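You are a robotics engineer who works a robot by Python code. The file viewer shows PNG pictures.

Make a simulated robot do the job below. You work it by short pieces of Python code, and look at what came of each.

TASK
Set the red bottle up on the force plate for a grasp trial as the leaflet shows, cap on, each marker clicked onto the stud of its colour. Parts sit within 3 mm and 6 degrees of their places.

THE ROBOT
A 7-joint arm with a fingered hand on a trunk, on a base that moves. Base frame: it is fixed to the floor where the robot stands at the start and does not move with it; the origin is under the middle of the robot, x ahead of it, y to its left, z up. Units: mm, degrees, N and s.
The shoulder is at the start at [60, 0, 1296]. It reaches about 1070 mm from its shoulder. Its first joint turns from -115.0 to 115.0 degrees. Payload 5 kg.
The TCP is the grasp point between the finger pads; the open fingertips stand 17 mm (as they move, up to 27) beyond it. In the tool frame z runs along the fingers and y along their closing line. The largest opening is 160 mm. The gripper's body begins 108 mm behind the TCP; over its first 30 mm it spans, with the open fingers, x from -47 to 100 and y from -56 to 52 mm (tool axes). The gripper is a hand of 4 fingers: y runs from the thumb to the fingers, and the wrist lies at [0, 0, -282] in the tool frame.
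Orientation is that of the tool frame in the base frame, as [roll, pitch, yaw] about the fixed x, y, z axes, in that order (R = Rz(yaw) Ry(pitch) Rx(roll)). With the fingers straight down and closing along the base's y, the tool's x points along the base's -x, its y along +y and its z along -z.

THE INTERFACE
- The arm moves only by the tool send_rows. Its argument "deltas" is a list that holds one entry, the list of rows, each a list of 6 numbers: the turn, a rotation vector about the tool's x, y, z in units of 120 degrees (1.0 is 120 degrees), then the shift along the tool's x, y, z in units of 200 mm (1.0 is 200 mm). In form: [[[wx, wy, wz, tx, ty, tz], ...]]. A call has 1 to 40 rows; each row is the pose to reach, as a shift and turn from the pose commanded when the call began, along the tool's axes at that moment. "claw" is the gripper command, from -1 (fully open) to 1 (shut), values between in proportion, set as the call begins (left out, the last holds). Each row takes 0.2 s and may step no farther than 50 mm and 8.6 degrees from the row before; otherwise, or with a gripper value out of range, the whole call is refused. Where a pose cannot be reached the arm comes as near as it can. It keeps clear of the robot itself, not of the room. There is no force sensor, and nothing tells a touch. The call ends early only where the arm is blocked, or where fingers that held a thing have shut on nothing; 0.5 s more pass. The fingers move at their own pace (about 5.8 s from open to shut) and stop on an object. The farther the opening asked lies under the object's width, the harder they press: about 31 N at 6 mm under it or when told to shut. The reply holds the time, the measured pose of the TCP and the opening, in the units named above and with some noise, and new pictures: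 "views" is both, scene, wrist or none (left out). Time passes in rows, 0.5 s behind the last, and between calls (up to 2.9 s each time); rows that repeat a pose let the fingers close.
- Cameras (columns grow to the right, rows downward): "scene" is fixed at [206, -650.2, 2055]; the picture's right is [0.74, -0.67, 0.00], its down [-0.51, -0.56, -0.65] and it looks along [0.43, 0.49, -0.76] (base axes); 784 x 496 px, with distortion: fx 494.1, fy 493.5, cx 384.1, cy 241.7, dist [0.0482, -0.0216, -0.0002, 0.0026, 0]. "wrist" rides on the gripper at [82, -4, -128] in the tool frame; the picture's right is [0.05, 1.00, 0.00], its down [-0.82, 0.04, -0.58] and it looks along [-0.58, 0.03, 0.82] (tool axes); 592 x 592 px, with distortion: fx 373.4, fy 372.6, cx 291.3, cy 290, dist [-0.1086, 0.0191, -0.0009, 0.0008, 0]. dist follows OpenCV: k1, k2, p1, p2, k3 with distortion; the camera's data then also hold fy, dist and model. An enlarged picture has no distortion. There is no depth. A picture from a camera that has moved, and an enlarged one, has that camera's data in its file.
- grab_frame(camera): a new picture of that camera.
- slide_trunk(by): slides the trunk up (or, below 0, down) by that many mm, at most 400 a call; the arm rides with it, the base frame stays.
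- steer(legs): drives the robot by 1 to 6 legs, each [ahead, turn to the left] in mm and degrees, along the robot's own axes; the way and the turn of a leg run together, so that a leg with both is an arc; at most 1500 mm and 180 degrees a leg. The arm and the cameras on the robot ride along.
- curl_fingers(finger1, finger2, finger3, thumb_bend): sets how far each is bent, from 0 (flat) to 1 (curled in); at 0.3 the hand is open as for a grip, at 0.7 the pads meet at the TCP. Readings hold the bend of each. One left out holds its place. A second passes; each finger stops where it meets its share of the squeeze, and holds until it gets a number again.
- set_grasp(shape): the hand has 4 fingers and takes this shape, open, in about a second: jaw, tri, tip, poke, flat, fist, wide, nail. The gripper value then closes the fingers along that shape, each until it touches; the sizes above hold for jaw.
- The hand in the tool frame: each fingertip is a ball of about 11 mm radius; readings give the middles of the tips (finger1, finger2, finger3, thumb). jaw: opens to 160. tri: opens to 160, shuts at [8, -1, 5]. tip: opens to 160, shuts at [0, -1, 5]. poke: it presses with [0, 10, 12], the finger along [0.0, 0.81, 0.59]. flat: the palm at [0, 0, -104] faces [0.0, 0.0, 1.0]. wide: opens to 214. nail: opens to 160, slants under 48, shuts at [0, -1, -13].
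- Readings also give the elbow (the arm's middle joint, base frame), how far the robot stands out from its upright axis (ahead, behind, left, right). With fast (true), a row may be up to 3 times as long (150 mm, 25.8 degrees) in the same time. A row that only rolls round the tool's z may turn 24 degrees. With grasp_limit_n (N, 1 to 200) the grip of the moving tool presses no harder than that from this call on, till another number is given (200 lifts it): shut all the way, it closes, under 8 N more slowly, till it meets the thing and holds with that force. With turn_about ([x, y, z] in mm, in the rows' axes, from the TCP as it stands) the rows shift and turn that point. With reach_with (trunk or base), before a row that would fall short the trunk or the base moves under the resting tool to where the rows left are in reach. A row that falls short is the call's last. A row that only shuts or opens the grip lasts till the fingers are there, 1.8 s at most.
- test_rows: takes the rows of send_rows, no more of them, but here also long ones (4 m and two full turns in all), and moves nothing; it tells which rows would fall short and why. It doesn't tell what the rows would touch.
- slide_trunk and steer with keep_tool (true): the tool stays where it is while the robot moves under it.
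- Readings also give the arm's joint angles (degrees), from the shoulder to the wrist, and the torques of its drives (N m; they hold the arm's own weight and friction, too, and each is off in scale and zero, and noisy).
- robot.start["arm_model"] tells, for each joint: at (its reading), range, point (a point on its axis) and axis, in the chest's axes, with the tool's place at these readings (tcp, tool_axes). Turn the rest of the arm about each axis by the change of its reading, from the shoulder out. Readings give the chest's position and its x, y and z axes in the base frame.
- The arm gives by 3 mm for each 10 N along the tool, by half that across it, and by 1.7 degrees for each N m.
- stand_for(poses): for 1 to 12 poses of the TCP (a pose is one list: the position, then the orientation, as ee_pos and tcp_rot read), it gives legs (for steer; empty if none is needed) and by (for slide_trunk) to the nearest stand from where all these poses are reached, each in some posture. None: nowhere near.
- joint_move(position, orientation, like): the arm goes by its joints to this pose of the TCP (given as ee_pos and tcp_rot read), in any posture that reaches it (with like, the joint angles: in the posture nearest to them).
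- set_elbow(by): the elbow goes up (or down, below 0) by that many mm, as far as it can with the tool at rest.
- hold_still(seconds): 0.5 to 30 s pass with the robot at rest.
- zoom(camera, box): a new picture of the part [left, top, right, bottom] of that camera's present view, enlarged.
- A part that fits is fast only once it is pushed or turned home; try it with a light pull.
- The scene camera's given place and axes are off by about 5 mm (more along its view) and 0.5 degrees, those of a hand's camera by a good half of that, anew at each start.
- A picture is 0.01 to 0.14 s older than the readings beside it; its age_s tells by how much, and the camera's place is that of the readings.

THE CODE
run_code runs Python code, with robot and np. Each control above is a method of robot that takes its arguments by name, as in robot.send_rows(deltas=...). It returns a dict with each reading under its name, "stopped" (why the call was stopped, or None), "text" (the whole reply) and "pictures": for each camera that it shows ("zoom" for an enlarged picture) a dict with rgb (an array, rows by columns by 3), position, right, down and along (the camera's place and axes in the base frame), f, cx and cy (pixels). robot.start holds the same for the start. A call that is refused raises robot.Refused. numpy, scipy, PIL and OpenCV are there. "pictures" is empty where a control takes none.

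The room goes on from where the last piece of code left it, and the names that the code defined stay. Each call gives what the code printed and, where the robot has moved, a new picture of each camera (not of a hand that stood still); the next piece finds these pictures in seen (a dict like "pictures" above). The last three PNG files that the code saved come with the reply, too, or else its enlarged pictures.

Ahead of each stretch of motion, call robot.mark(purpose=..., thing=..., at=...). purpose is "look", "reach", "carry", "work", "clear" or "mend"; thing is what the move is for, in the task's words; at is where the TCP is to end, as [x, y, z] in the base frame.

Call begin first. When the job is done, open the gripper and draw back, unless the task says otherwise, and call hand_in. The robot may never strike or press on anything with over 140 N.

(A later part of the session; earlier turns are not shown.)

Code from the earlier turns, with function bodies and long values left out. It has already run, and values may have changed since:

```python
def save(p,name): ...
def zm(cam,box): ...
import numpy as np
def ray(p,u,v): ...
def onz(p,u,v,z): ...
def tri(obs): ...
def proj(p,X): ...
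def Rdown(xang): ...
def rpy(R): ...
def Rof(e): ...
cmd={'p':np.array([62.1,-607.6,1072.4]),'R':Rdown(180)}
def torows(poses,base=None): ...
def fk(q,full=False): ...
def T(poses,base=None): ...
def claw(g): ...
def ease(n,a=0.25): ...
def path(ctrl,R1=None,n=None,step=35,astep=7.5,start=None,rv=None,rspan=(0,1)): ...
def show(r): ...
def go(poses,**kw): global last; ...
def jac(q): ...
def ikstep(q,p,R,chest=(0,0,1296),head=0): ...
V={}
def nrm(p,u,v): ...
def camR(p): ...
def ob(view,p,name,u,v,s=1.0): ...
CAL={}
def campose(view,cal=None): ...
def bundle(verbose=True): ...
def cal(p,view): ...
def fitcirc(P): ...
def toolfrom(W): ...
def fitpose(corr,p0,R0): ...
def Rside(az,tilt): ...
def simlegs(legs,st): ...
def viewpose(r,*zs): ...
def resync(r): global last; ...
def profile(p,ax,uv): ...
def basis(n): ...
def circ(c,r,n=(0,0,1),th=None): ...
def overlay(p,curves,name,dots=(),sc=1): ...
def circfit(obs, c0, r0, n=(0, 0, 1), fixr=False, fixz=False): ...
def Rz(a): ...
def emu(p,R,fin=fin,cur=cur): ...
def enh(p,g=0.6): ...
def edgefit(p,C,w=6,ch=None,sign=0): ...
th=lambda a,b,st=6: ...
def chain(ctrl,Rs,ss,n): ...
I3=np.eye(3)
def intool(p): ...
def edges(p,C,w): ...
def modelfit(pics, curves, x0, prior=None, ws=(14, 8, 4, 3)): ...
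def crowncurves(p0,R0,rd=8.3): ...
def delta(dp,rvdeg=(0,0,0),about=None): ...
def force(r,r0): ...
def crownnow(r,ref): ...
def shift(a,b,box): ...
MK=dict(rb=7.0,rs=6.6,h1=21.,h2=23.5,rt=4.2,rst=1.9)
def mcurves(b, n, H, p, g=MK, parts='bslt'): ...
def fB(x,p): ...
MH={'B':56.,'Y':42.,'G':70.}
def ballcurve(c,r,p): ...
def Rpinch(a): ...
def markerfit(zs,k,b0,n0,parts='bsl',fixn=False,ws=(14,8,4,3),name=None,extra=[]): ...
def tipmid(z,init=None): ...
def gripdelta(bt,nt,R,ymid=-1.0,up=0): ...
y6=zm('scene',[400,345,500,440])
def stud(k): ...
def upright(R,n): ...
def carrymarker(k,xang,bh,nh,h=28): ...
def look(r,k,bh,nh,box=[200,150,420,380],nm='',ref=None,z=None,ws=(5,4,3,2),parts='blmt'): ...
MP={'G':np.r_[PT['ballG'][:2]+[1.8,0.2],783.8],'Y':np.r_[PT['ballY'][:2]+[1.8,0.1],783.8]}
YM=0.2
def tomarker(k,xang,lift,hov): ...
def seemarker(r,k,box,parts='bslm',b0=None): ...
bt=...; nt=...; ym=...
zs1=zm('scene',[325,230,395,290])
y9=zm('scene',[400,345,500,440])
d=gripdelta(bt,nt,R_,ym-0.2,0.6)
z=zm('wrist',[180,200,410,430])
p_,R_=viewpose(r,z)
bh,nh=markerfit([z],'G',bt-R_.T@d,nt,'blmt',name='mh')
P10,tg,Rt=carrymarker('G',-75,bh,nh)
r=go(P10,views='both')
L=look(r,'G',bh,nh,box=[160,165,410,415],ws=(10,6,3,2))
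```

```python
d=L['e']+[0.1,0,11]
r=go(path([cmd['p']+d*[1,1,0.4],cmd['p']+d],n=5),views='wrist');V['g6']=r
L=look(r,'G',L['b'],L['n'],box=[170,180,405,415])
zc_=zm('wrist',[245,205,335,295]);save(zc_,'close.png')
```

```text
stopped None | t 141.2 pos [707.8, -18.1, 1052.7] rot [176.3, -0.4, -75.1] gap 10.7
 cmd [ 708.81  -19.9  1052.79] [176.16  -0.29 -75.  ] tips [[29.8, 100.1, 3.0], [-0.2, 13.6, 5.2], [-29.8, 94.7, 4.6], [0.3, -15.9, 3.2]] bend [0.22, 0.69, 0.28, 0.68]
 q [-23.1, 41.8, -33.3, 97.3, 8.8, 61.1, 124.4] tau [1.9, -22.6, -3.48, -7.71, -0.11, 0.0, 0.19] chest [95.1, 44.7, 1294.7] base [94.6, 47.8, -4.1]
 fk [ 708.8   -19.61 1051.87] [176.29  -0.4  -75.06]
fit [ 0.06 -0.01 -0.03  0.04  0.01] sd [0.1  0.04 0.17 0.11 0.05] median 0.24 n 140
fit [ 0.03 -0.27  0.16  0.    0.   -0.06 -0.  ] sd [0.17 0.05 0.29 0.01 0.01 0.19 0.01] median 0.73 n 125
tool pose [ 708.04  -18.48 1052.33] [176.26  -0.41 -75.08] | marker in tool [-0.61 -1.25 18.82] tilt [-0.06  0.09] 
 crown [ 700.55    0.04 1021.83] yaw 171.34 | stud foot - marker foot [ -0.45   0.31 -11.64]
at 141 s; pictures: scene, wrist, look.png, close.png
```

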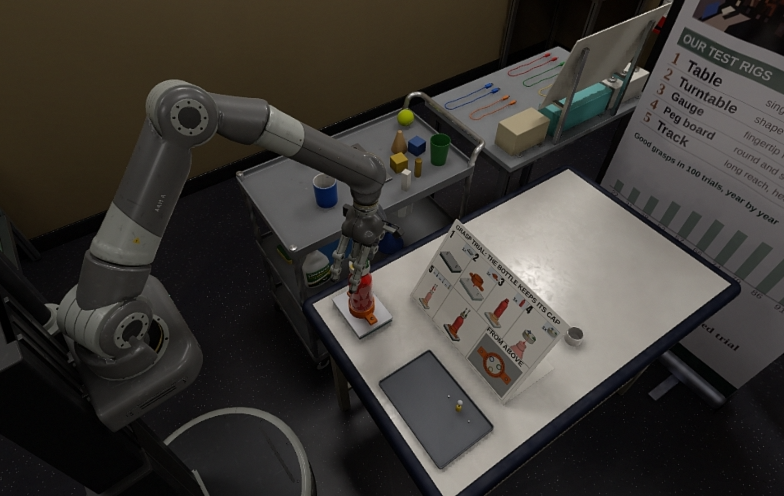

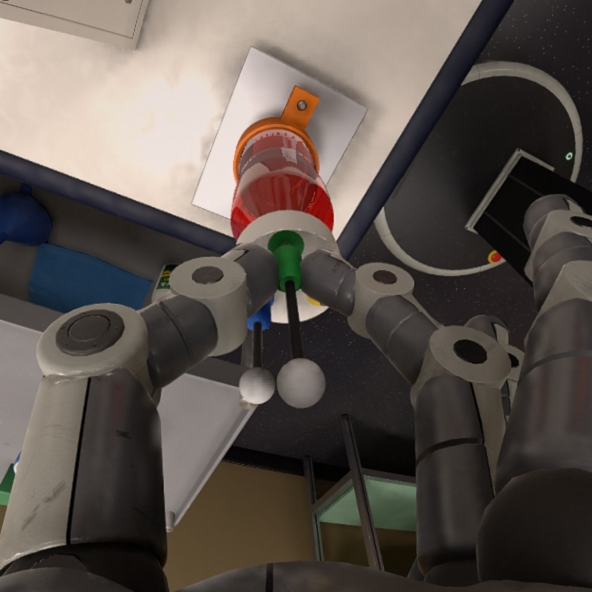

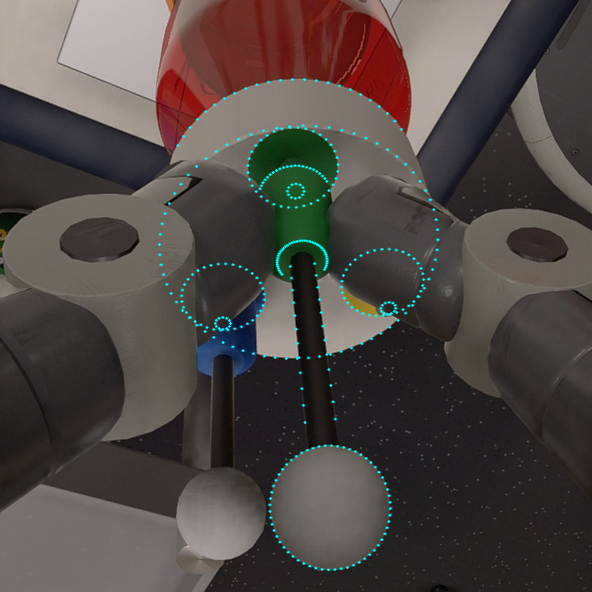

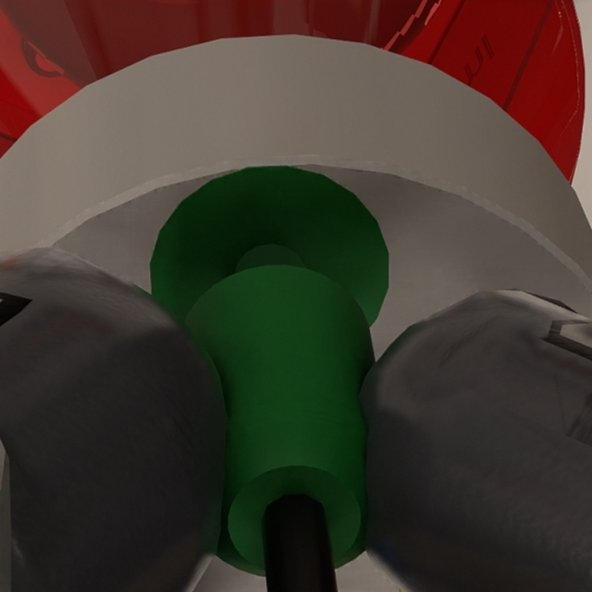

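```python
d=L['e']+[0,0,-1.5]
r=go(path([cmd['p']+d*[1,1,0.15],cmd['p']+d],n=6),views='wrist');V['g7']=r
L=look(r,'G',L['b'],L['n'],box=[170,180,405,415],ref=V['g6'],nm='a')
if abs(L['e'][2])<1.6 and np.hypot(*L['e'][:2])<1:
    robot.mark(purpose='work',thing='green marker',at=cmd['p'].tolist())
    r=go(path([cmd['p']+[-0.5,0,-7]],n=4),grasp_limit_n=31,views='wrist');V['g8']=r
    L=look(r,'G',L['b']-[0,0,1],L['n'],box=[170,180,405,415],ref=V['g6'],nm='b')
zc_=zm('wrist',[245,205,335,295]);save(zc_,'close.png')
```

```text
stopped None | t 142.7 pos [707.2, -18.8, 1042.8] rot [176.5, -0.4, -75.1] gap 10.8
 cmd [ 708.36  -19.59 1039.66] [176.16  -0.29 -75.  ] tips [[29.6, 99.2, 2.8], [-0.2, 13.6, 5.2], [-29.8, 94.7, 4.6], [-0.5, -15.1, 3.7]] bend [0.23, 0.69, 0.28, 0.68]
 q [-22.8, 42.7, -32.8, 97.6, 10.0, 59.7, 124.4] tau [1.07, -22.03, -2.45, -6.65, -0.06, 0.08, 0.27] chest [94.7, 44.7, 1294.8] base [94.6, 47.8, -4.1]
 fk [ 708.1   -18.76 1041.1 ] [176.42  -0.3  -75.12]
fit [-0.23  0.27 -0.16 -0.47 -0.09] sd [0.1  0.04 0.17 0.11 0.05] median 0.24 n 142
fit [ 0.69  0.65 -0.21  0.    0.   -0.33 -0.  ] sd [0.15 0.05 0.24 0.01 0.01 0.21 0.01] median 0.52 n 115
tool pose [ 707.07  -19.28 1041.46] [176.4   -0.4  -75.07] | marker in tool [-0.83 -0.97 18.66] tilt [ 0.01 -0.38] 
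 crown [ 699.87   -0.83 1022.26] yaw 171.07 | stud foot - marker foot [ 0.02  0.05 -0.51] ('F', array([ 0.33, -0.57,  2.35]))
stopped None | t 143.8 pos [708.8, -18.5, 1041.0] rot [176.8, -0.3, -75.0] gap 10.9
 cmd [ 707.86  -19.59 1032.66] [176.16  -0.29 -75.  ] tips [[30.0, 95.1, 4.5], [-0.2, 13.6, 5.2], [-30.6, 95.2, 4.2], [0.5, -14.5, 1.4]] bend [0.27, 0.69, 0.27, 0.68]
 q [-22.6, 42.9, -32.7, 97.5, 10.4, 59.2, 124.2] tau [1.82, -15.59, -1.06, -3.92, -0.35, 0.13, 0.22] chest [93.2, 44.9, 1294.6] base [94.6, 47.8, -4.1]
 fk [ 708.85  -19.67 1039.57] [176.77  -0.4  -75.  ]
fit [ 0.01  0.73  0.33 -0.25 -0.81] sd [0.09 0.04 0.17 0.1  0.05] median 0.24 n 143
fit [ 0.43 -1.21 -0.57  0.    0.   -0.34  0.  ] sd [0.13 0.05 0.21 0.01 0.01 0.24 0.01] median 0.47 n 114
tool pose [ 709.4   -18.36 1040.72] [176.76  -0.36 -75.01] | marker in tool [-0.83 -0.25 17.99] tilt [ 0.52 -0.55] 
 crown [ 701.6    -0.09 1022.5 ] yaw 171.06 | stud foot - marker foot [-0.03  0.01 -0.24] ('F', array([ 1.52,  0.44, 12.42]))
at 144 s; pictures: scene, wrist, looka.png, lookb.png, close.png
```

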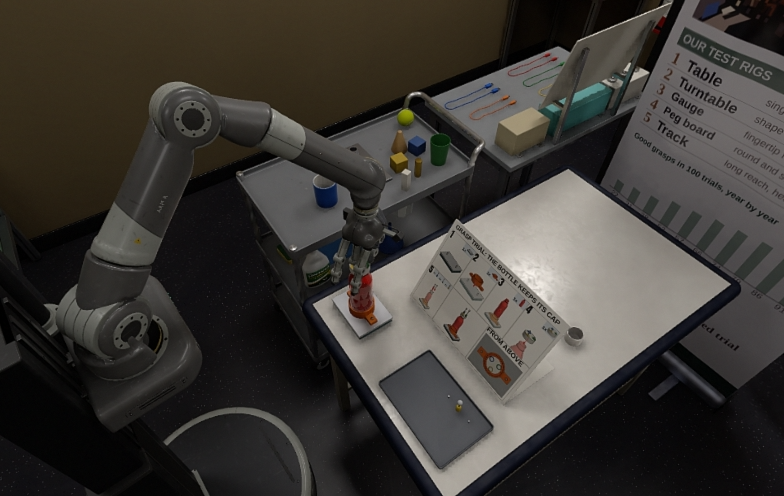

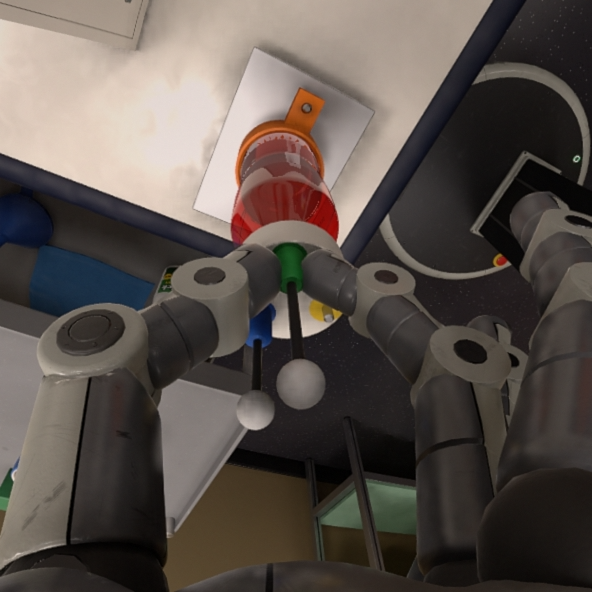

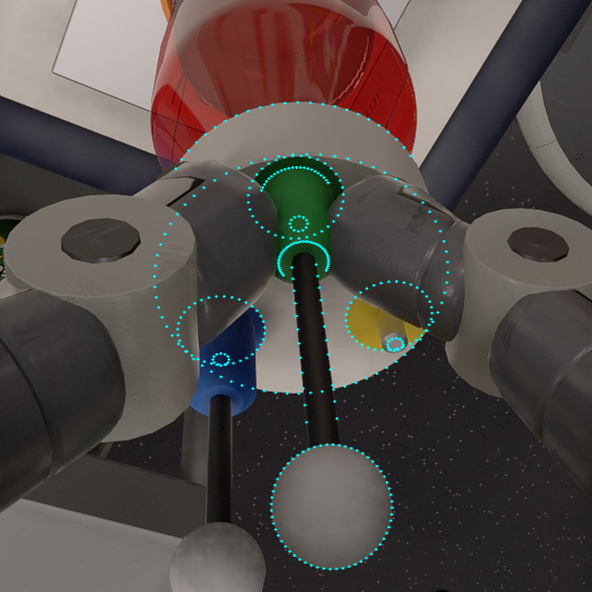

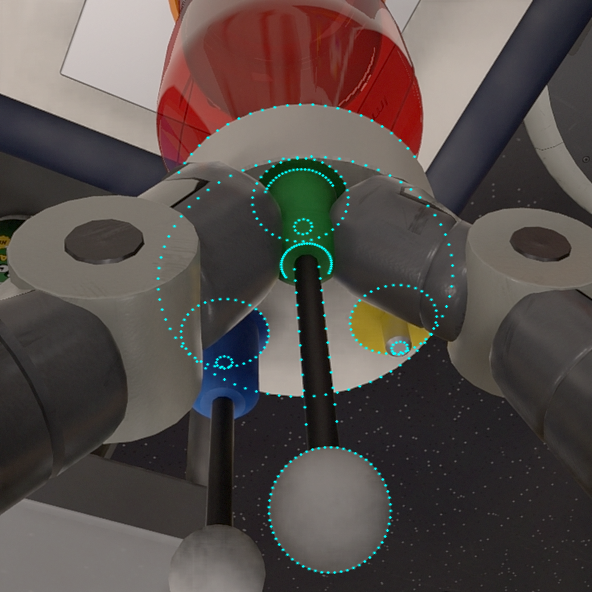

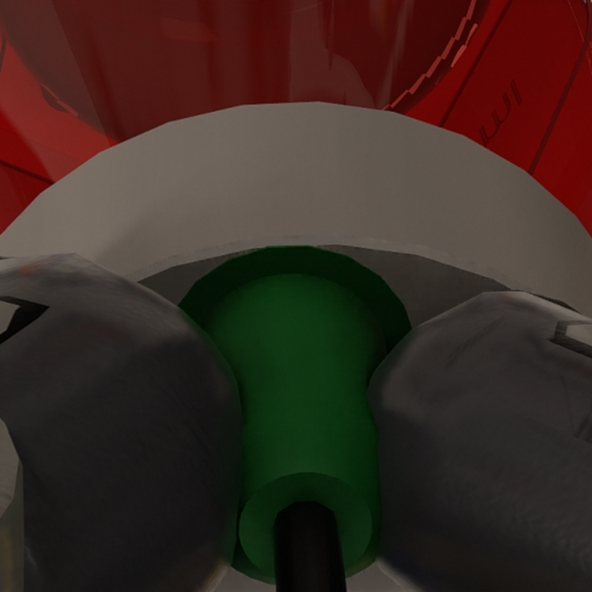

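```python
r=go(path([cmd['p']+[0.5,0,12]],n=4),views='wrist');V['g9']=r
L=look(r,'G',L['b']+[0,-0.7,0.6],nh,box=[170,180,405,415],ref=V['g6'])
zc_=zm('wrist',[245,205,335,295]);save(zc_,'close.png')
```

```text
stopped None | t 144.9 pos [708.3, -19.4, 1043.9] rot [176.3, -0.3, -75.1] gap 10.7
 cmd [ 708.36  -19.59 1044.66] [176.16  -0.29 -75.  ] tips [[30.0, 95.1, 4.5], [-0.2, 13.6, 5.2], [-30.6, 95.2, 4.2], [-0.3, -14.6, 3.1]] bend [0.27, 0.69, 0.27, 0.68]
 q [-22.9, 42.6, -33.0, 97.3, 9.6, 60.3, 124.3] tau [1.06, -23.38, -3.52, -8.38, -0.27, 0.05, 0.27] chest [94.0, 45.2, 1294.9] base [94.6, 47.8, -4.1]
 fk [ 708.08  -18.61 1044.07] [176.28  -0.34 -75.02]
fit [ 0.19  0.19 -0.03  0.26  0.07] sd [0.1  0.04 0.17 0.11 0.05] median 0.25 n 144
fit [ 1.18  0.14 -2.71  0.    0.   -0.17 -0.  ] sd [0.16 0.05 0.29 0.01 0.01 0.26 0.01] median 0.7 n 117
tool pose [ 707.97  -19.27 1044.19] [176.26  -0.31 -75.12] | marker in tool [-0.63 -0.76 18.56] tilt [-0.24  0.24] 
 crown [ 700.64   -1.11 1024.71] yaw 171.23 | stud foot - marker foot [ 0.14  0.   -0.89] ('F', array([ 0.26, -0.01, -2.19]))
at 145 s; pictures: scene, wrist, look.png, close.png
```

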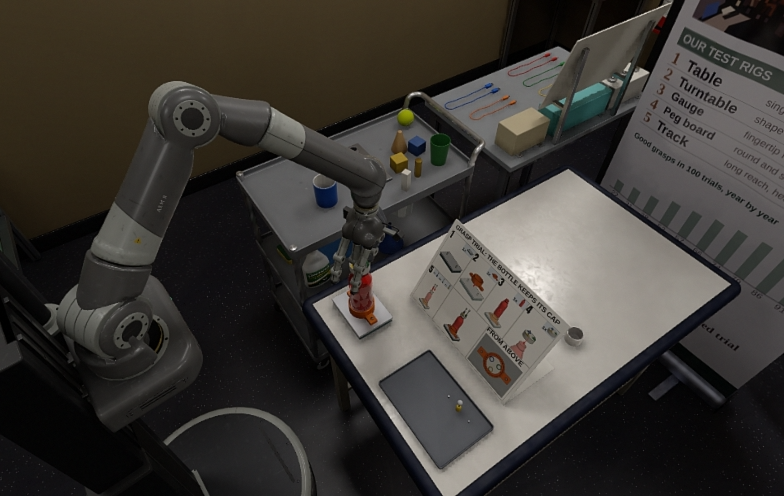

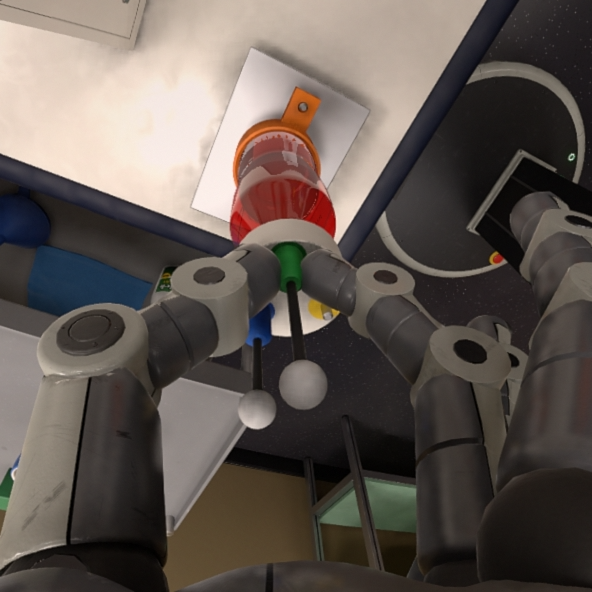

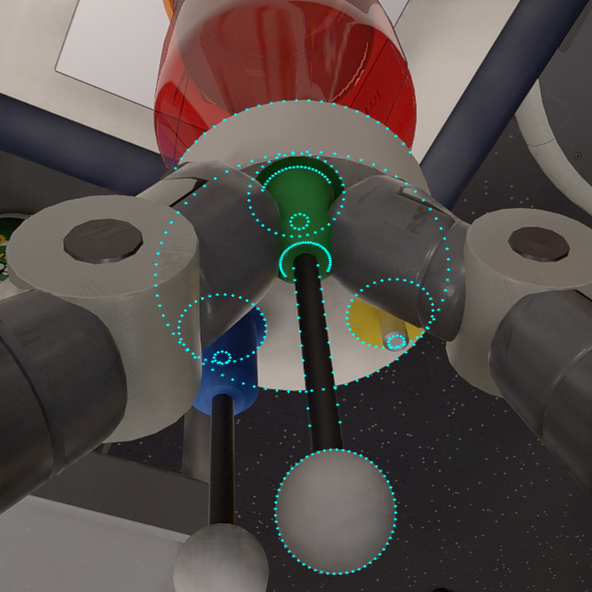

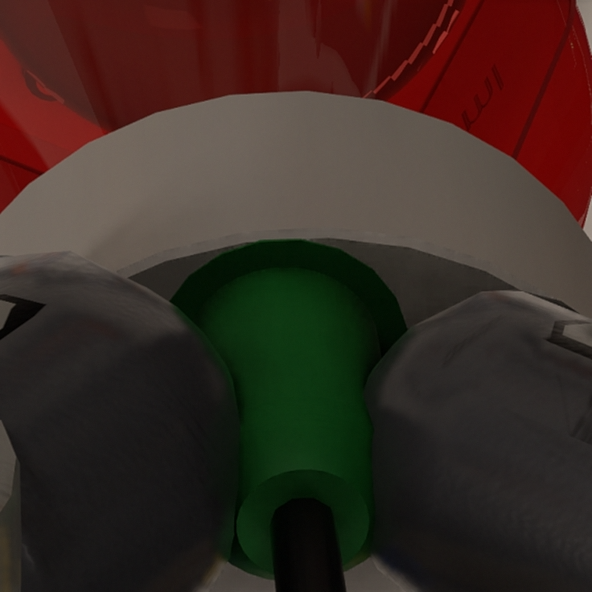

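```python
r=go(path([cmd['p']+[-0.2,0.4,-3.2]],n=2));print('F',force(r,V['g6']))
robot.mark(purpose='clear',thing='green marker',at=(cmd['p']+[0,0,100]).tolist())
r=go([(cmd['p'],cmd['R'])],claw=claw(44),views='wrist');V['g10']=r
L=look(r,'G',L['b'],L['n'],box=[160,195,405,440],ws=(8,5,3,2),parts='bsmt')
```

```text
stopped None | t 145.5 pos [707.5, -18.2, 1042.0] rot [176.3, -0.3, -75.1] gap 10.7
 cmd [ 708.16  -19.19 1041.46] [176.16  -0.29 -75.  ] tips [[30.0, 95.1, 4.5], [-0.2, 13.6, 5.2], [-30.6, 95.2, 4.2], [-0.3, -14.6, 3.1]] bend [0.27, 0.69, 0.27, 0.68]
 q [-22.9, 42.8, -32.9, 97.5, 9.9, 59.9, 124.4] tau [0.78, -23.76, -3.28, -7.92, -0.11, 0.03, 0.28] chest [94.1, 45.3, 1295.0] base [94.6, 47.8, -4.1]
 fk [ 707.24  -18.04 1041.03] [176.24  -0.33 -75.1 ]
F [-0.01 -0.45 -1.44]
stopped None | t 147.2 pos [707.5, -18.1, 1042.3] rot [176.3, -0.3, -75.1] gap 43.0
 cmd [ 708.16  -19.19 1041.46] [176.16  -0.29 -75.  ] tips [[29.2, 121.6, -12.8], [0.1, 31.0, 6.9], [-30.0, 124.0, -13.9], [0.2, -34.9, 4.1]] bend [0.03, 0.59, 0.03, 0.59]
 q [-22.9, 42.7, -32.9, 97.5, 9.9, 59.9, 124.4] tau [1.52, -23.05, -3.28, -8.34, -0.16, -0.08, 0.28] chest [94.1, 45.3, 1295.0] base [94.6, 47.8, -4.1]
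 fk [ 707.66  -17.89 1041.91] [176.34  -0.32 -75.1 ]
fit [-0.04 -0.01  0.61 -0.68 -0.2 ] sd [0.11 0.04 0.18 0.13 0.05] median 0.07 n 133
fit [-0.33  0.43 -0.13  0.    0.   -0.29 -0.  ] sd [0.14 0.03 0.2  0.01 0.01 0.12 0.01] median 0.49 n 178
tool pose [ 707.32  -18.13 1042.06] [176.24  -0.3  -75.08] | marker in tool [-0.67 -0.78 19.18] tilt [ 0.16 -0.38] 
 crown [ 699.81    0.21 1022.15] yaw 171.11 | stud foot - marker foot [-0.03  0.14 -0.71]
at 147 s; pictures: scene, wrist, look.png
```

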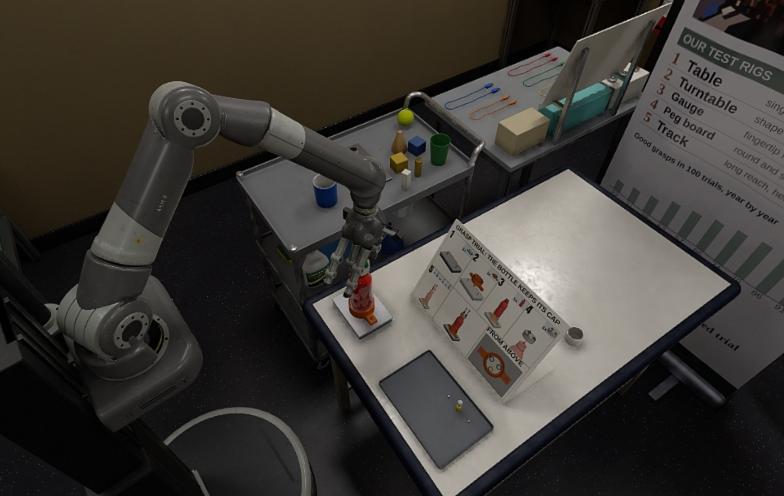

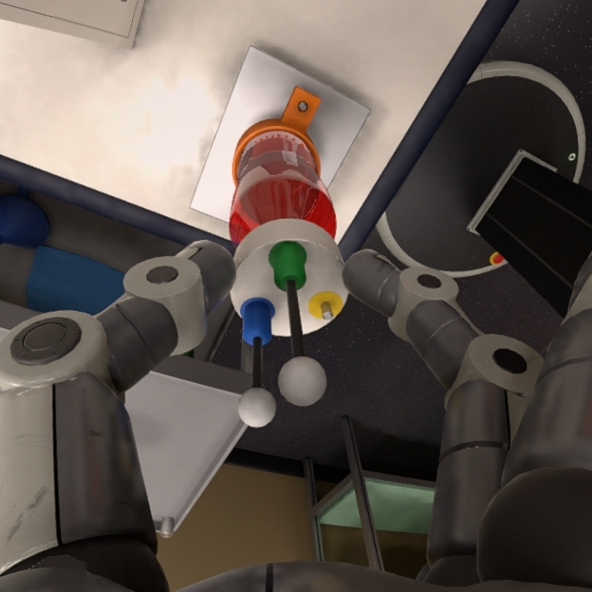

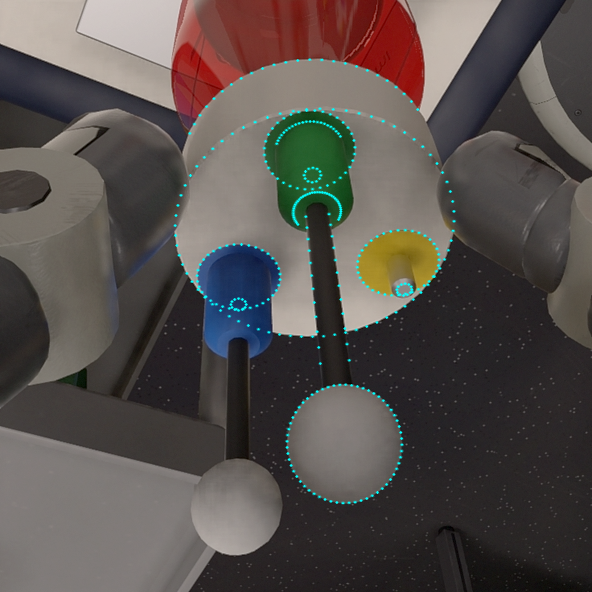

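```python
zt=zm('scene',[420,375,490,435]);ps=cal(zt,'S')
f=lambda x,p:mcurves(MP['Y']+[x[0],x[1],0],[0,0,1],42.3,p,MK,'bsl')
x=modelfit([ps],f,np.zeros(2),ws=(8,4,3));MP['Y']=MP['Y']+[x[0],x[1],0];print(MP['Y']);MH['Y']=42.2
P11,g,Rt=tomarker('Y',-47,140,62);print(len(P11),T(P11+[(g,Rt)]))
robot.mark(purpose='reach',thing='yellow marker',at=g.tolist())
r=go(P11,claw=claw(40),views='both');V['y1']=r
z,bt,nt,R_=seemarker(r,'Y',[190,110,390,310],'bsl')
```

```text
fit [2.16 1.8 ] sd [0.06 0.05] median 0.28 n 107
[ 691.78 -397.83  783.8 ]
30 every row is in reach
stopped None | t 153.5 pos [692.1, -397.0, 865.7] rot [176.2, -0.3, -47.1] gap 39.0
 cmd [ 692.16 -397.48  865.68] [176.5   0.  -47. ] tips [[29.5, 125.1, -14.8], [0.4, 29.3, 6.3], [-29.9, 124.9, -15.0], [0.4, -32.0, 4.1]] bend [0.02, 0.6, 0.01, 0.6]
 q [21.5, 73.5, -23.7, 61.5, 9.5, 58.5, 71.8] tau [1.44, -31.91, -2.95, -8.11, -0.14, -0.21, 0.29] chest [94.1, 45.0, 1295.0] base [94.6, 47.8, -4.1]
 fk [ 691.54 -396.43  865.42] [176.26  -0.16 -47.01]
fit [ 0.35  0.45  1.31  0.   -0.  ] sd [0.17 0.03 0.37 0.01 0.01] median 0.24 n 112
[ 691.78 -397.54  865.5 ] [176.18  -0.24 -47.1 ] tool [ 0.21 -4.79 82.84] world [ 691.63 -398.45  782.53]
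at 154 s; pictures: scene, wrist, mk0.png
```

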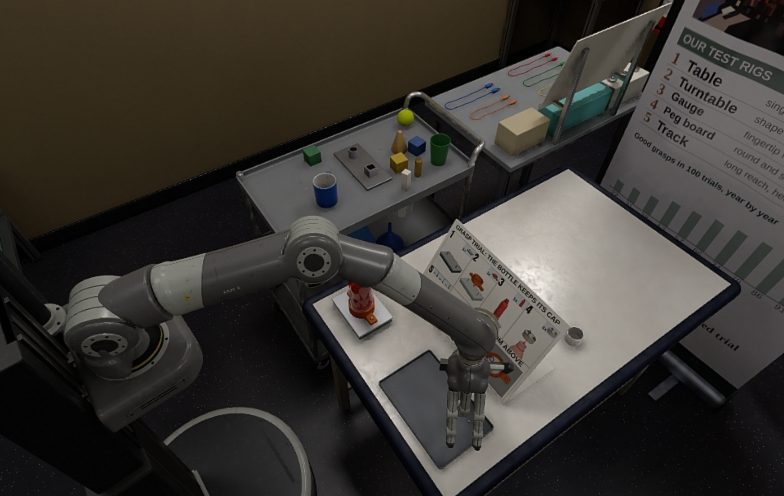

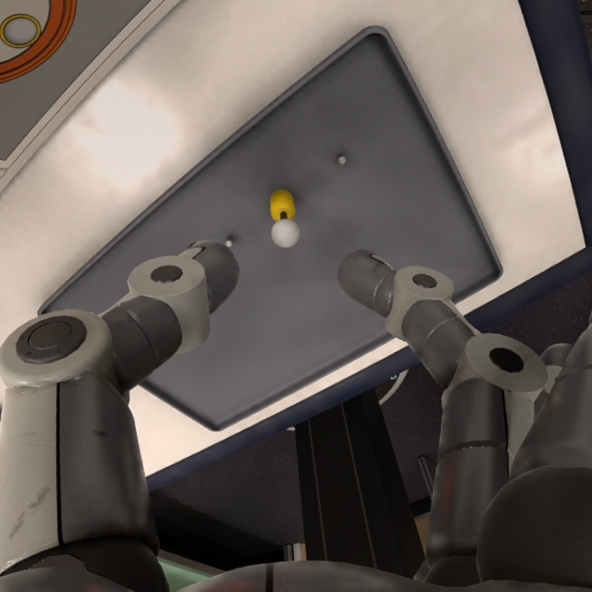

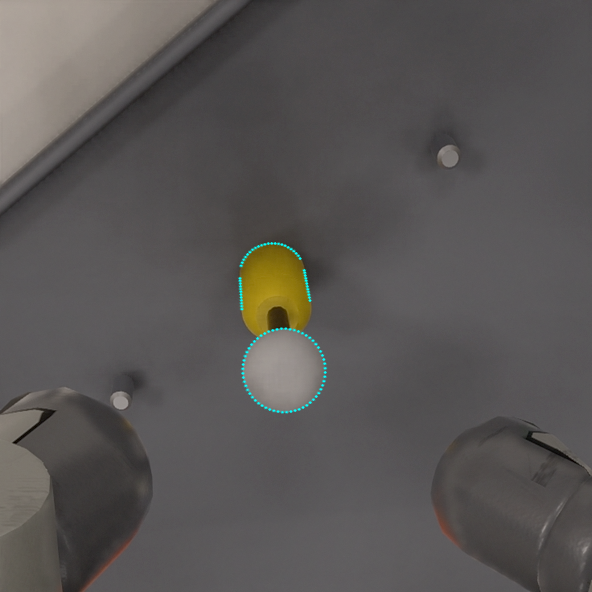

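```python
cam=CAL['mp'];b_=cam+(bt-cam)*(1-0.9/204)
d=gripdelta(b_,nt,R_,0.0,0.8);print(d)
r=go(path([cmd['p']+d*[1,1,0.2],cmd['p']+d],n=9),views='wrist');V['y2']=r
z,bt,nt,R_=seemarker(r,'Y',[180,180,400,400],'bslt',b_-R_.T@d)
ym=tipmid(z);print(gripdelta(bt,nt,I3,0.0))
```

```text
[  0.36  -0.89 -61.38]
stopped None | t 155.8 pos [692.6, -397.1, 804.8] rot [176.3, -0.3, -47.1] gap 39.0
 cmd [ 692.52 -398.37  804.3 ] [176.5   0.  -47. ] tips [[29.5, 125.1, -14.8], [0.4, 29.3, 6.3], [-29.9, 124.9, -15.0], [0.4, -32.0, 4.1]] bend [0.02, 0.6, 0.01, 0.6]
 q [22.8, 80.9, -23.0, 55.5, 11.0, 56.3, 73.3] tau [1.84, -31.01, -2.19, -7.77, -0.13, -0.24, 0.26] chest [94.0, 45.1, 1295.1] base [94.6, 47.8, -4.1]
 fk [ 692.41 -398.59  805.58] [176.3   -0.3  -47.09]
fit [-0.94  0.1   1.23 -0.   -0.  ] sd [0.13 0.02 0.18 0.01 0.01] median 0.27 n 148
[ 692.53 -397.24  804.82] [176.28  -0.25 -47.06] tool [-1.   -0.93 21.9 ] world [ 691.56 -396.91  782.9 ]
fit [ 0.   -0.09] sd [0.   0.09] median 0.75 n 6
finger face 18.3 thumb face -20.09 mid -0.89
[-0.94  0.03  2.03]
at 156 s; pictures: scene, wrist, mk0.png
```

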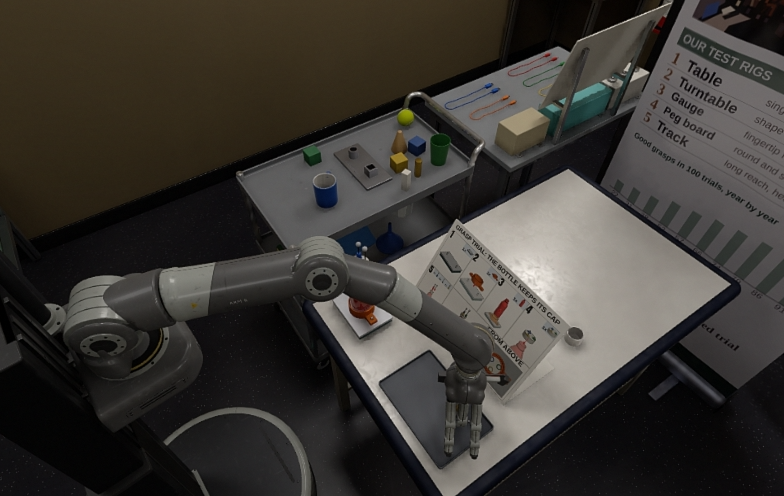

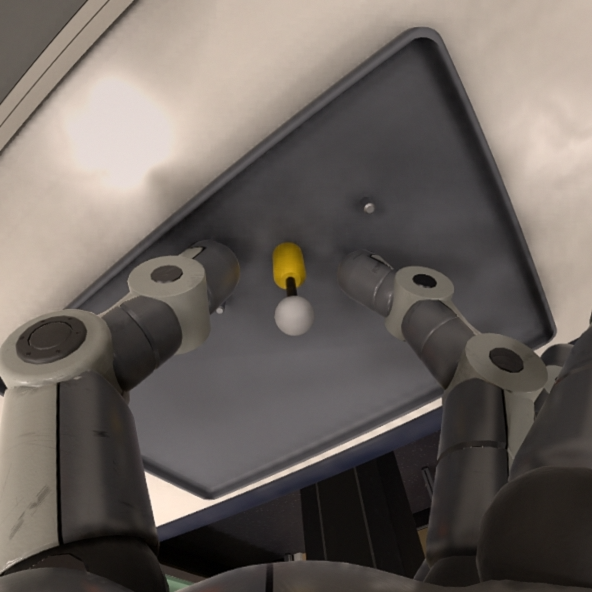

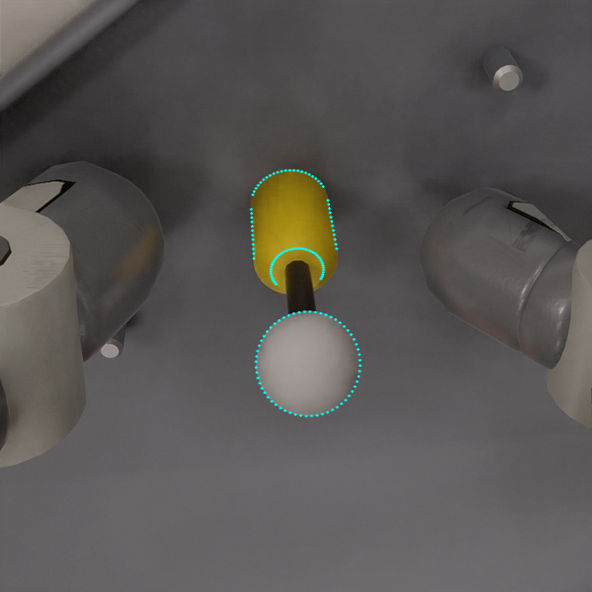

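```python
d=R_@np.array([-0.7,-0.1,1.8])
r=go([(cmd['p']+d,cmd['R'])]*5,claw=1,grasp_limit_n=22,views='wrist');V['y3']=r
z=zm('wrist',[180,180,400,400]);p_,R_=viewpose(r,z)
bh,nh=markerfit([z],'Y',bt-R_.T@d,nt,'blmt',name='mh');print('tool',bh,'tilt world',np.degrees((R_@nh)[:2]))
```

```text
stopped None | t 157.3 pos [692.3, -397.1, 804.5] rot [176.3, -0.3, -47.1] gap 7.2
 cmd [ 692.04 -397.87  802.49] [176.5   0.  -47. ] tips [[29.5, 125.1, -14.8], [0.5, 15.9, 6.6], [-29.9, 124.9, -15.0], [0.2, -15.7, 4.8]] bend [0.02, 0.67, 0.01, 0.68]
 q [22.8, 80.9, -22.9, 55.7, 11.0, 56.2, 73.3] tau [1.66, -30.04, -2.54, -7.54, -0.35, -0.18, 0.29] chest [94.0, 45.2, 1295.0] base [94.6, 47.8, -4.1]
 fk [ 691.33 -397.48  804.35] [176.31  -0.17 -47.1 ]
fit [0.15 0.08 1.47 0.02 0.31] sd [0.19 0.05 0.37 0.18 0.1 ] median 0.29 n 148
tool [-0.15 -0.75 21.57] tilt world [-0.27 -0.15]
at 157 s; pictures: scene, wrist, mh0.png
```

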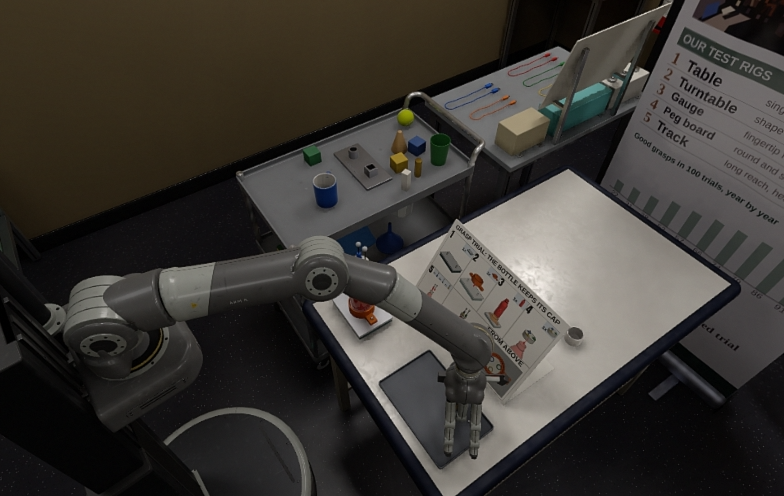

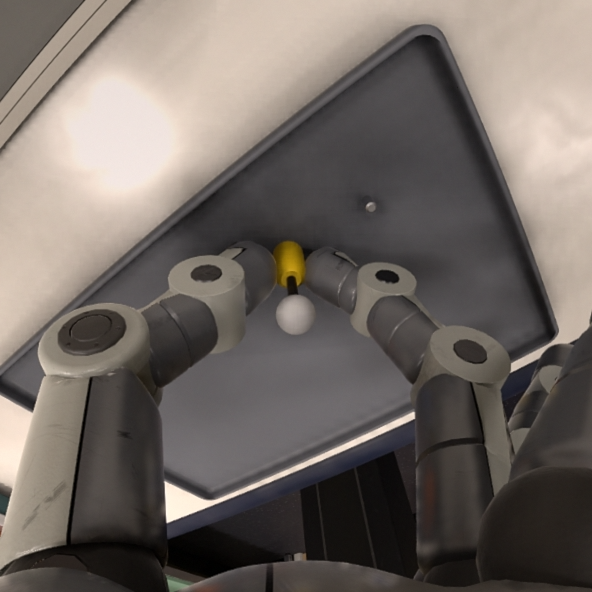

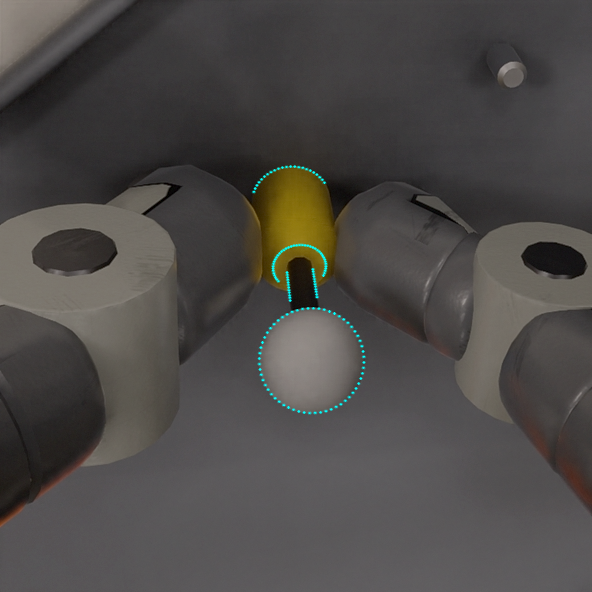

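```python
z=zm('wrist',[200,190,390,380]);p_,R_=viewpose(V['y3'],z)
bh,nh=markerfit([z],'Y',bh,nh,'blt',name='mh',ws=(10,6,3,2));print('tool',bh,'tilt world',np.degrees((R_@nh)[:2]),toolfrom(z)[0])
```

```text
fit [ 0.25 -0.   -0.49 -0.18  0.04] sd [0.15 0.05 0.28 0.14 0.08] median 0.24 n 116
tool [ 0.1  -0.75 21.08] tilt world [-0.18 -0.3 ] [ 691.41 -399.4   803.08]
at 157 s; pictures: mh0.png
```

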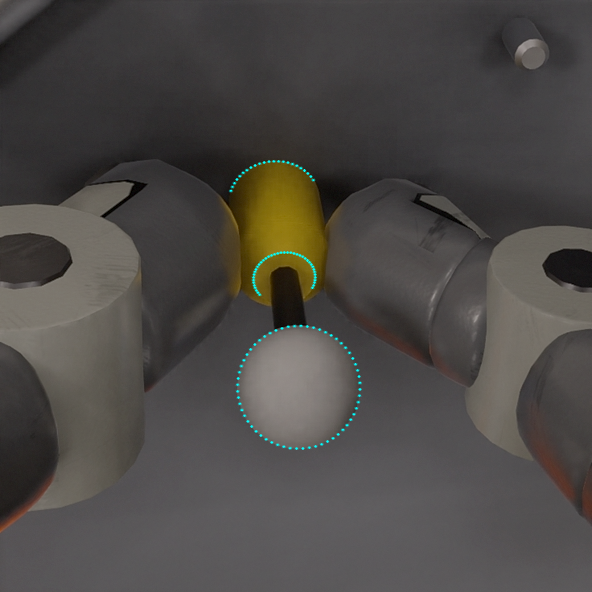

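```python
r=go([(cmd['p'],cmd['R'])],claw=1,grasp_limit_n=22,views='wrist');V['y4']=r
z=zm('wrist',[200,190,390,380]);p_,R_=viewpose(r,z)
bh,nh=markerfit([z],'Y',bh,nh,'blt',name='mh',ws=(10,6,3,2));print('tool',bh,'tilt world',np.degrees((R_@nh)[:2]))
```

```text
stopped None | t 158.0 pos [692.2, -397.8, 804.4] rot [176.3, -0.3, -47.1] gap 8.6
 cmd [ 692.04 -397.87  802.49] [176.5   0.  -47. ] tips [[29.8, 107.8, -3.4], [0.1, 14.3, 6.5], [-30.0, 109.1, -2.0], [0.0, -15.2, 2.7]] bend [0.16, 0.69, 0.15, 0.68]
 q [22.8, 81.0, -23.0, 55.6, 11.0, 56.1, 73.3] tau [1.25, -31.62, -2.55, -7.93, -0.17, -0.18, 0.26] chest [94.0, 45.0, 1295.0] base [94.6, 47.8, -4.1]
 fk [ 691.09 -398.78  803.78] [176.19  -0.27 -47.02]
fit [ 0.07 -0.43 -1.45  0.08  0.86] sd [0.14 0.04 0.27 0.14 0.08] median 0.26 n 118
tool [ 0.16 -1.18 19.64] tilt world [-0.85 -0.83]
at 158 s; pictures: scene, wrist, mh0.png
```

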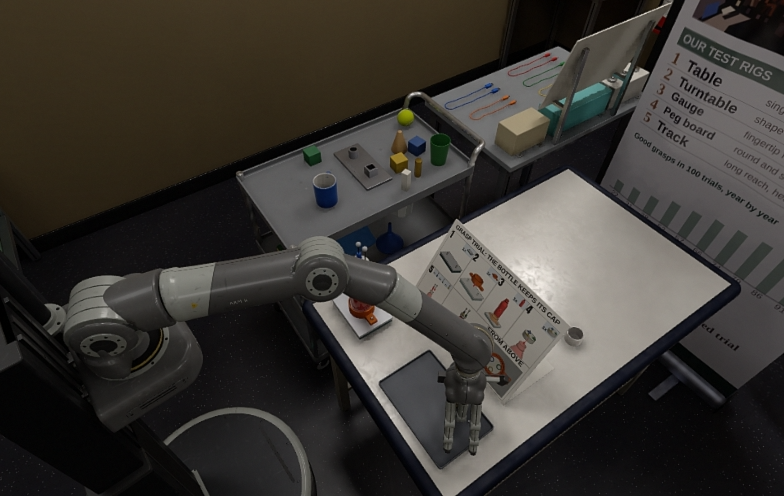

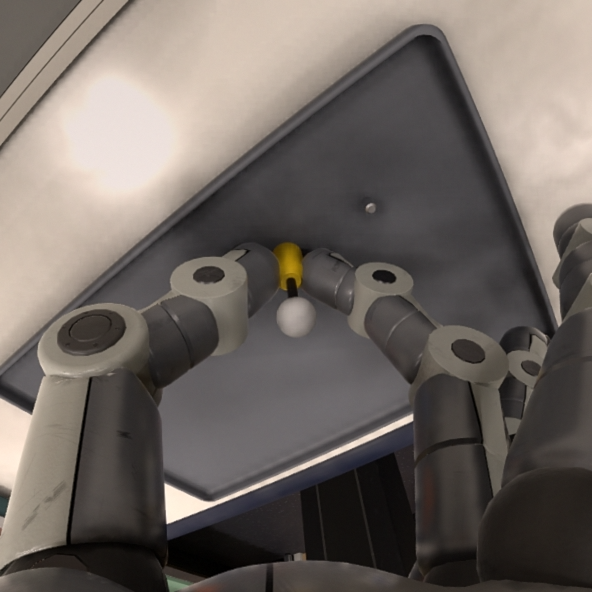

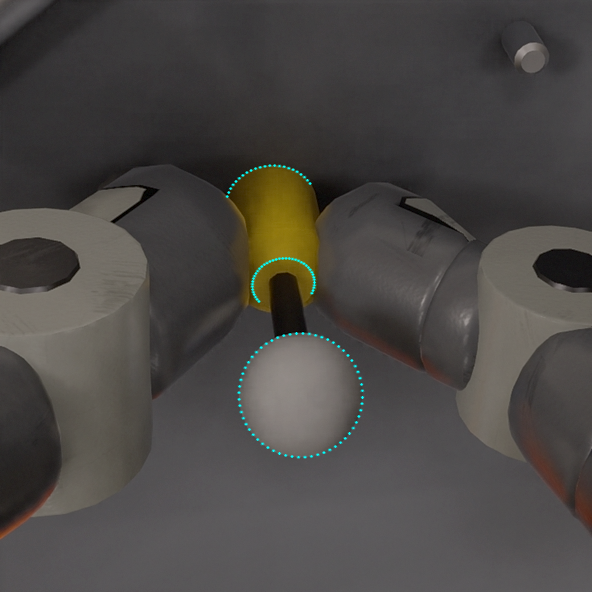

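```python
CC=np.array([700.1,0.0,1022.0]);CY=171.15
Rt=upright(Rpinch(-9),nh);tg=stud('Y')+[-2,0.3,28]-Rt@bh;p0=cmd['p']
P12=path([p0+[0,0,230],[640,-250,1120],[570,20,1130],[640,9,1085],tg],Rt,step=24,rspan=(0.2,0.85))
balls=[stud('B')+[0,0,56],stud('G')+[0,0,70]]
for p,R in P12[-12:]: print(p.round(0),[(R.T@(b-p)).round(0) for b in balls])
print(len(P12),np.array([p for p,R in P12]).round(1)[:6],T(P12+[(tg-[0,0,35],Rt)]))
robot.mark(purpose='carry',thing='yellow marker',at=(tg-[-2,0,28]).tolist())
r=go(P12,views='both');V['y5']=r
L=look(r,'Y',bh,nh,box=[165,115,415,365],ws=(10,6,3,2),parts='blt')
```

```text
[ 625. -110. 1098.] [array([  52., -144.,    9.]), array([  55., -110.,   -3.])]
[ 623.  -87. 1100.] [array([  64., -120.,   13.]), array([ 66., -86.,   2.])]
[ 623.  -63. 1101.] [array([ 73., -94.,  15.]), array([ 74., -60.,   4.])]
[ 626.  -40. 1099.] [array([ 77., -70.,  16.]), array([ 77., -35.,   5.])]
[ 631.  -21. 1096.] [array([ 75., -50.,  14.]), array([ 75., -15.,   3.])]
[ 639.   -7. 1091.] [array([ 69., -34.,  10.]), array([69.,  1., -1.])]
[ 649.    2. 1084.] [array([ 60., -23.,   5.]), array([60., 11., -6.])]
[ 660.    5. 1079.] [array([ 50., -18.,  -1.]), array([ 50.,  16., -12.])]
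[ 668.    5. 1074.] [array([ 42., -16.,  -5.]), array([ 42.,  18., -16.])]
[ 674.    4. 1072.] [array([ 36., -16.,  -7.]), array([ 36.,  18., -19.])]
[ 678.    4. 1070.] [array([ 32., -15.,  -9.]), array([ 32.,  19., -20.])]
[ 679.    4. 1070.] [array([ 31., -15., -10.]), array([ 31.,  19., -21.])]
35 [[ 692.  -397.9  803.8]
 [ 692.  -397.8  807.9]
 [ 692.  -397.7  814.6]
 [ 691.8 -397.3  824.1]
 [ 691.6 -396.5  836.2]
 [ 691.  -395.   850.9]] every row is in reach
stopped None | t 165.4 pos [678.3, 5.3, 1069.1] rot [174.9, -0.3, -9.2] gap 8.6
 cmd [ 679.09    3.78 1069.66] [175.06  -0.33  -9.  ] tips [[29.5, 94.6, 5.0], [0.1, 14.3, 6.5], [-30.0, 94.6, 4.9], [0.0, -15.2, 2.7]] bend [0.27, 0.69, 0.27, 0.68]
 q [-18.5, 31.7, -19.6, 106.4, -6.1, 51.3, 77.9] tau [0.89, -21.68, -0.78, -8.12, -0.16, -0.17, 0.29] chest [94.1, 45.2, 1294.9] base [94.6, 47.8, -4.1]
 fk [ 678.72    5.77 1069.49] [174.96  -0.2   -9.04]
fit [ 0.2  -0.04 -0.28 -0.04 -0.  ] sd [0.18 0.06 0.35 0.21 0.1 ] median 0.25 n 121
fit [-0.28  0.58  0.66 -0.    0.   -0.04 -0.11] sd [0.06 0.03 0.18 0.01 0.01 0.14 0.04] median 0.48 n 185
tool pose [ 678.33    4.95 1068.9 ] [174.96  -0.27  -9.13] | marker in tool [ 0.36 -1.22 19.36] tilt [0.12 0.09] 
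 crown [ 699.72   -0.58 1021.39] yaw 171.11 | stud foot - marker foot [  2.21  -2.04 -28.12]
at 165 s; pictures: scene, wrist, look.png
```

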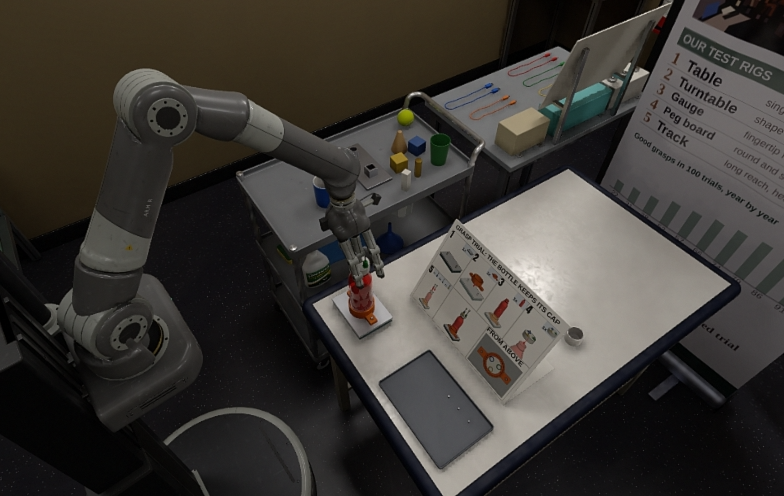

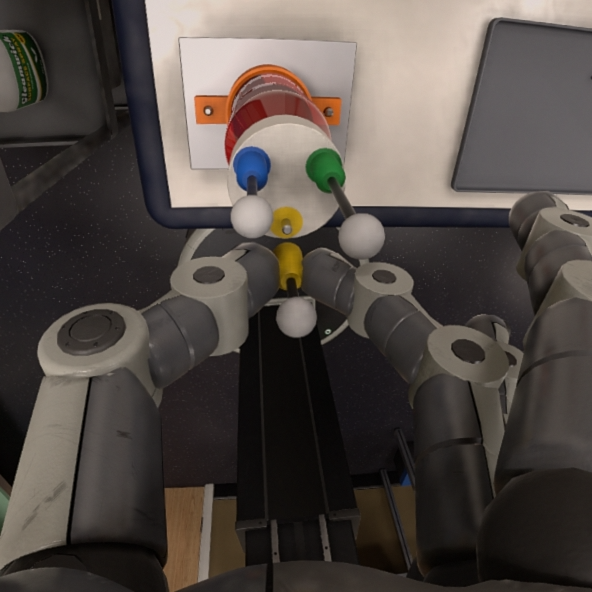

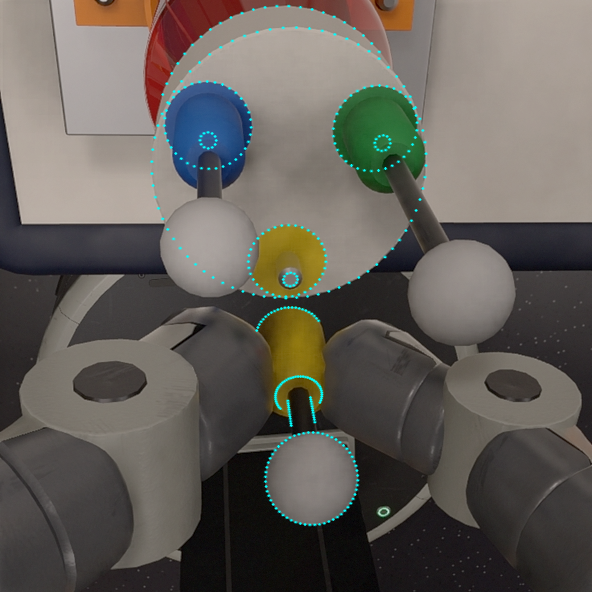

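```python
d=L['e']+[-0.2,0.2,11]
r=go(path([cmd['p']+d*[1,1,0.4],cmd['p']+d],n=5),views='wrist');V['y6']=r
L=look(r,'Y',L['b'],L['n'],box=[175,120,410,355],parts='blt')
zc_=zm('wrist',[245,205,335,295]);save(zc_,'close.png')
```

```text
stopped None | t 166.7 pos [679.0, 2.1, 1051.5] rot [174.9, -0.3, -9.2] gap 8.6
 cmd [ 681.1     1.94 1052.54] [175.06  -0.33  -9.  ] tips [[29.5, 94.6, 5.0], [0.1, 14.3, 6.5], [-30.0, 94.6, 4.9], [0.0, -15.2, 2.7]] bend [0.27, 0.69, 0.27, 0.68]
 q [-17.7, 33.6, -19.1, 106.5, -4.7, 49.1, 77.8] tau [1.7, -22.02, -0.52, -8.59, -0.16, -0.19, 0.28] chest [94.1, 45.1, 1294.9] base [94.6, 47.8, -4.1]
 fk [ 679.1     2.61 1051.42] [175.01  -0.08  -9.1 ]
fit [ 0.04 -0.   -0.26 -0.27  0.01] sd [0.16 0.07 0.28 0.19 0.11] median 0.24 n 118
fit [-0.67  0.06  0.08 -0.    0.   -0.09 -0.13] sd [0.05 0.03 0.14 0.01 0.01 0.13 0.04] median 0.47 n 167
tool pose [ 679.3     2.35 1051.77] [174.9   -0.26  -9.17] | marker in tool [ 0.4  -1.22 19.1 ] tilt [0.4  0.09] 
 crown [ 699.43    0.04 1021.92] yaw 171.06 | stud foot - marker foot [  0.91   1.2  -10.72]
at 167 s; pictures: scene, wrist, look.png, close.png
```

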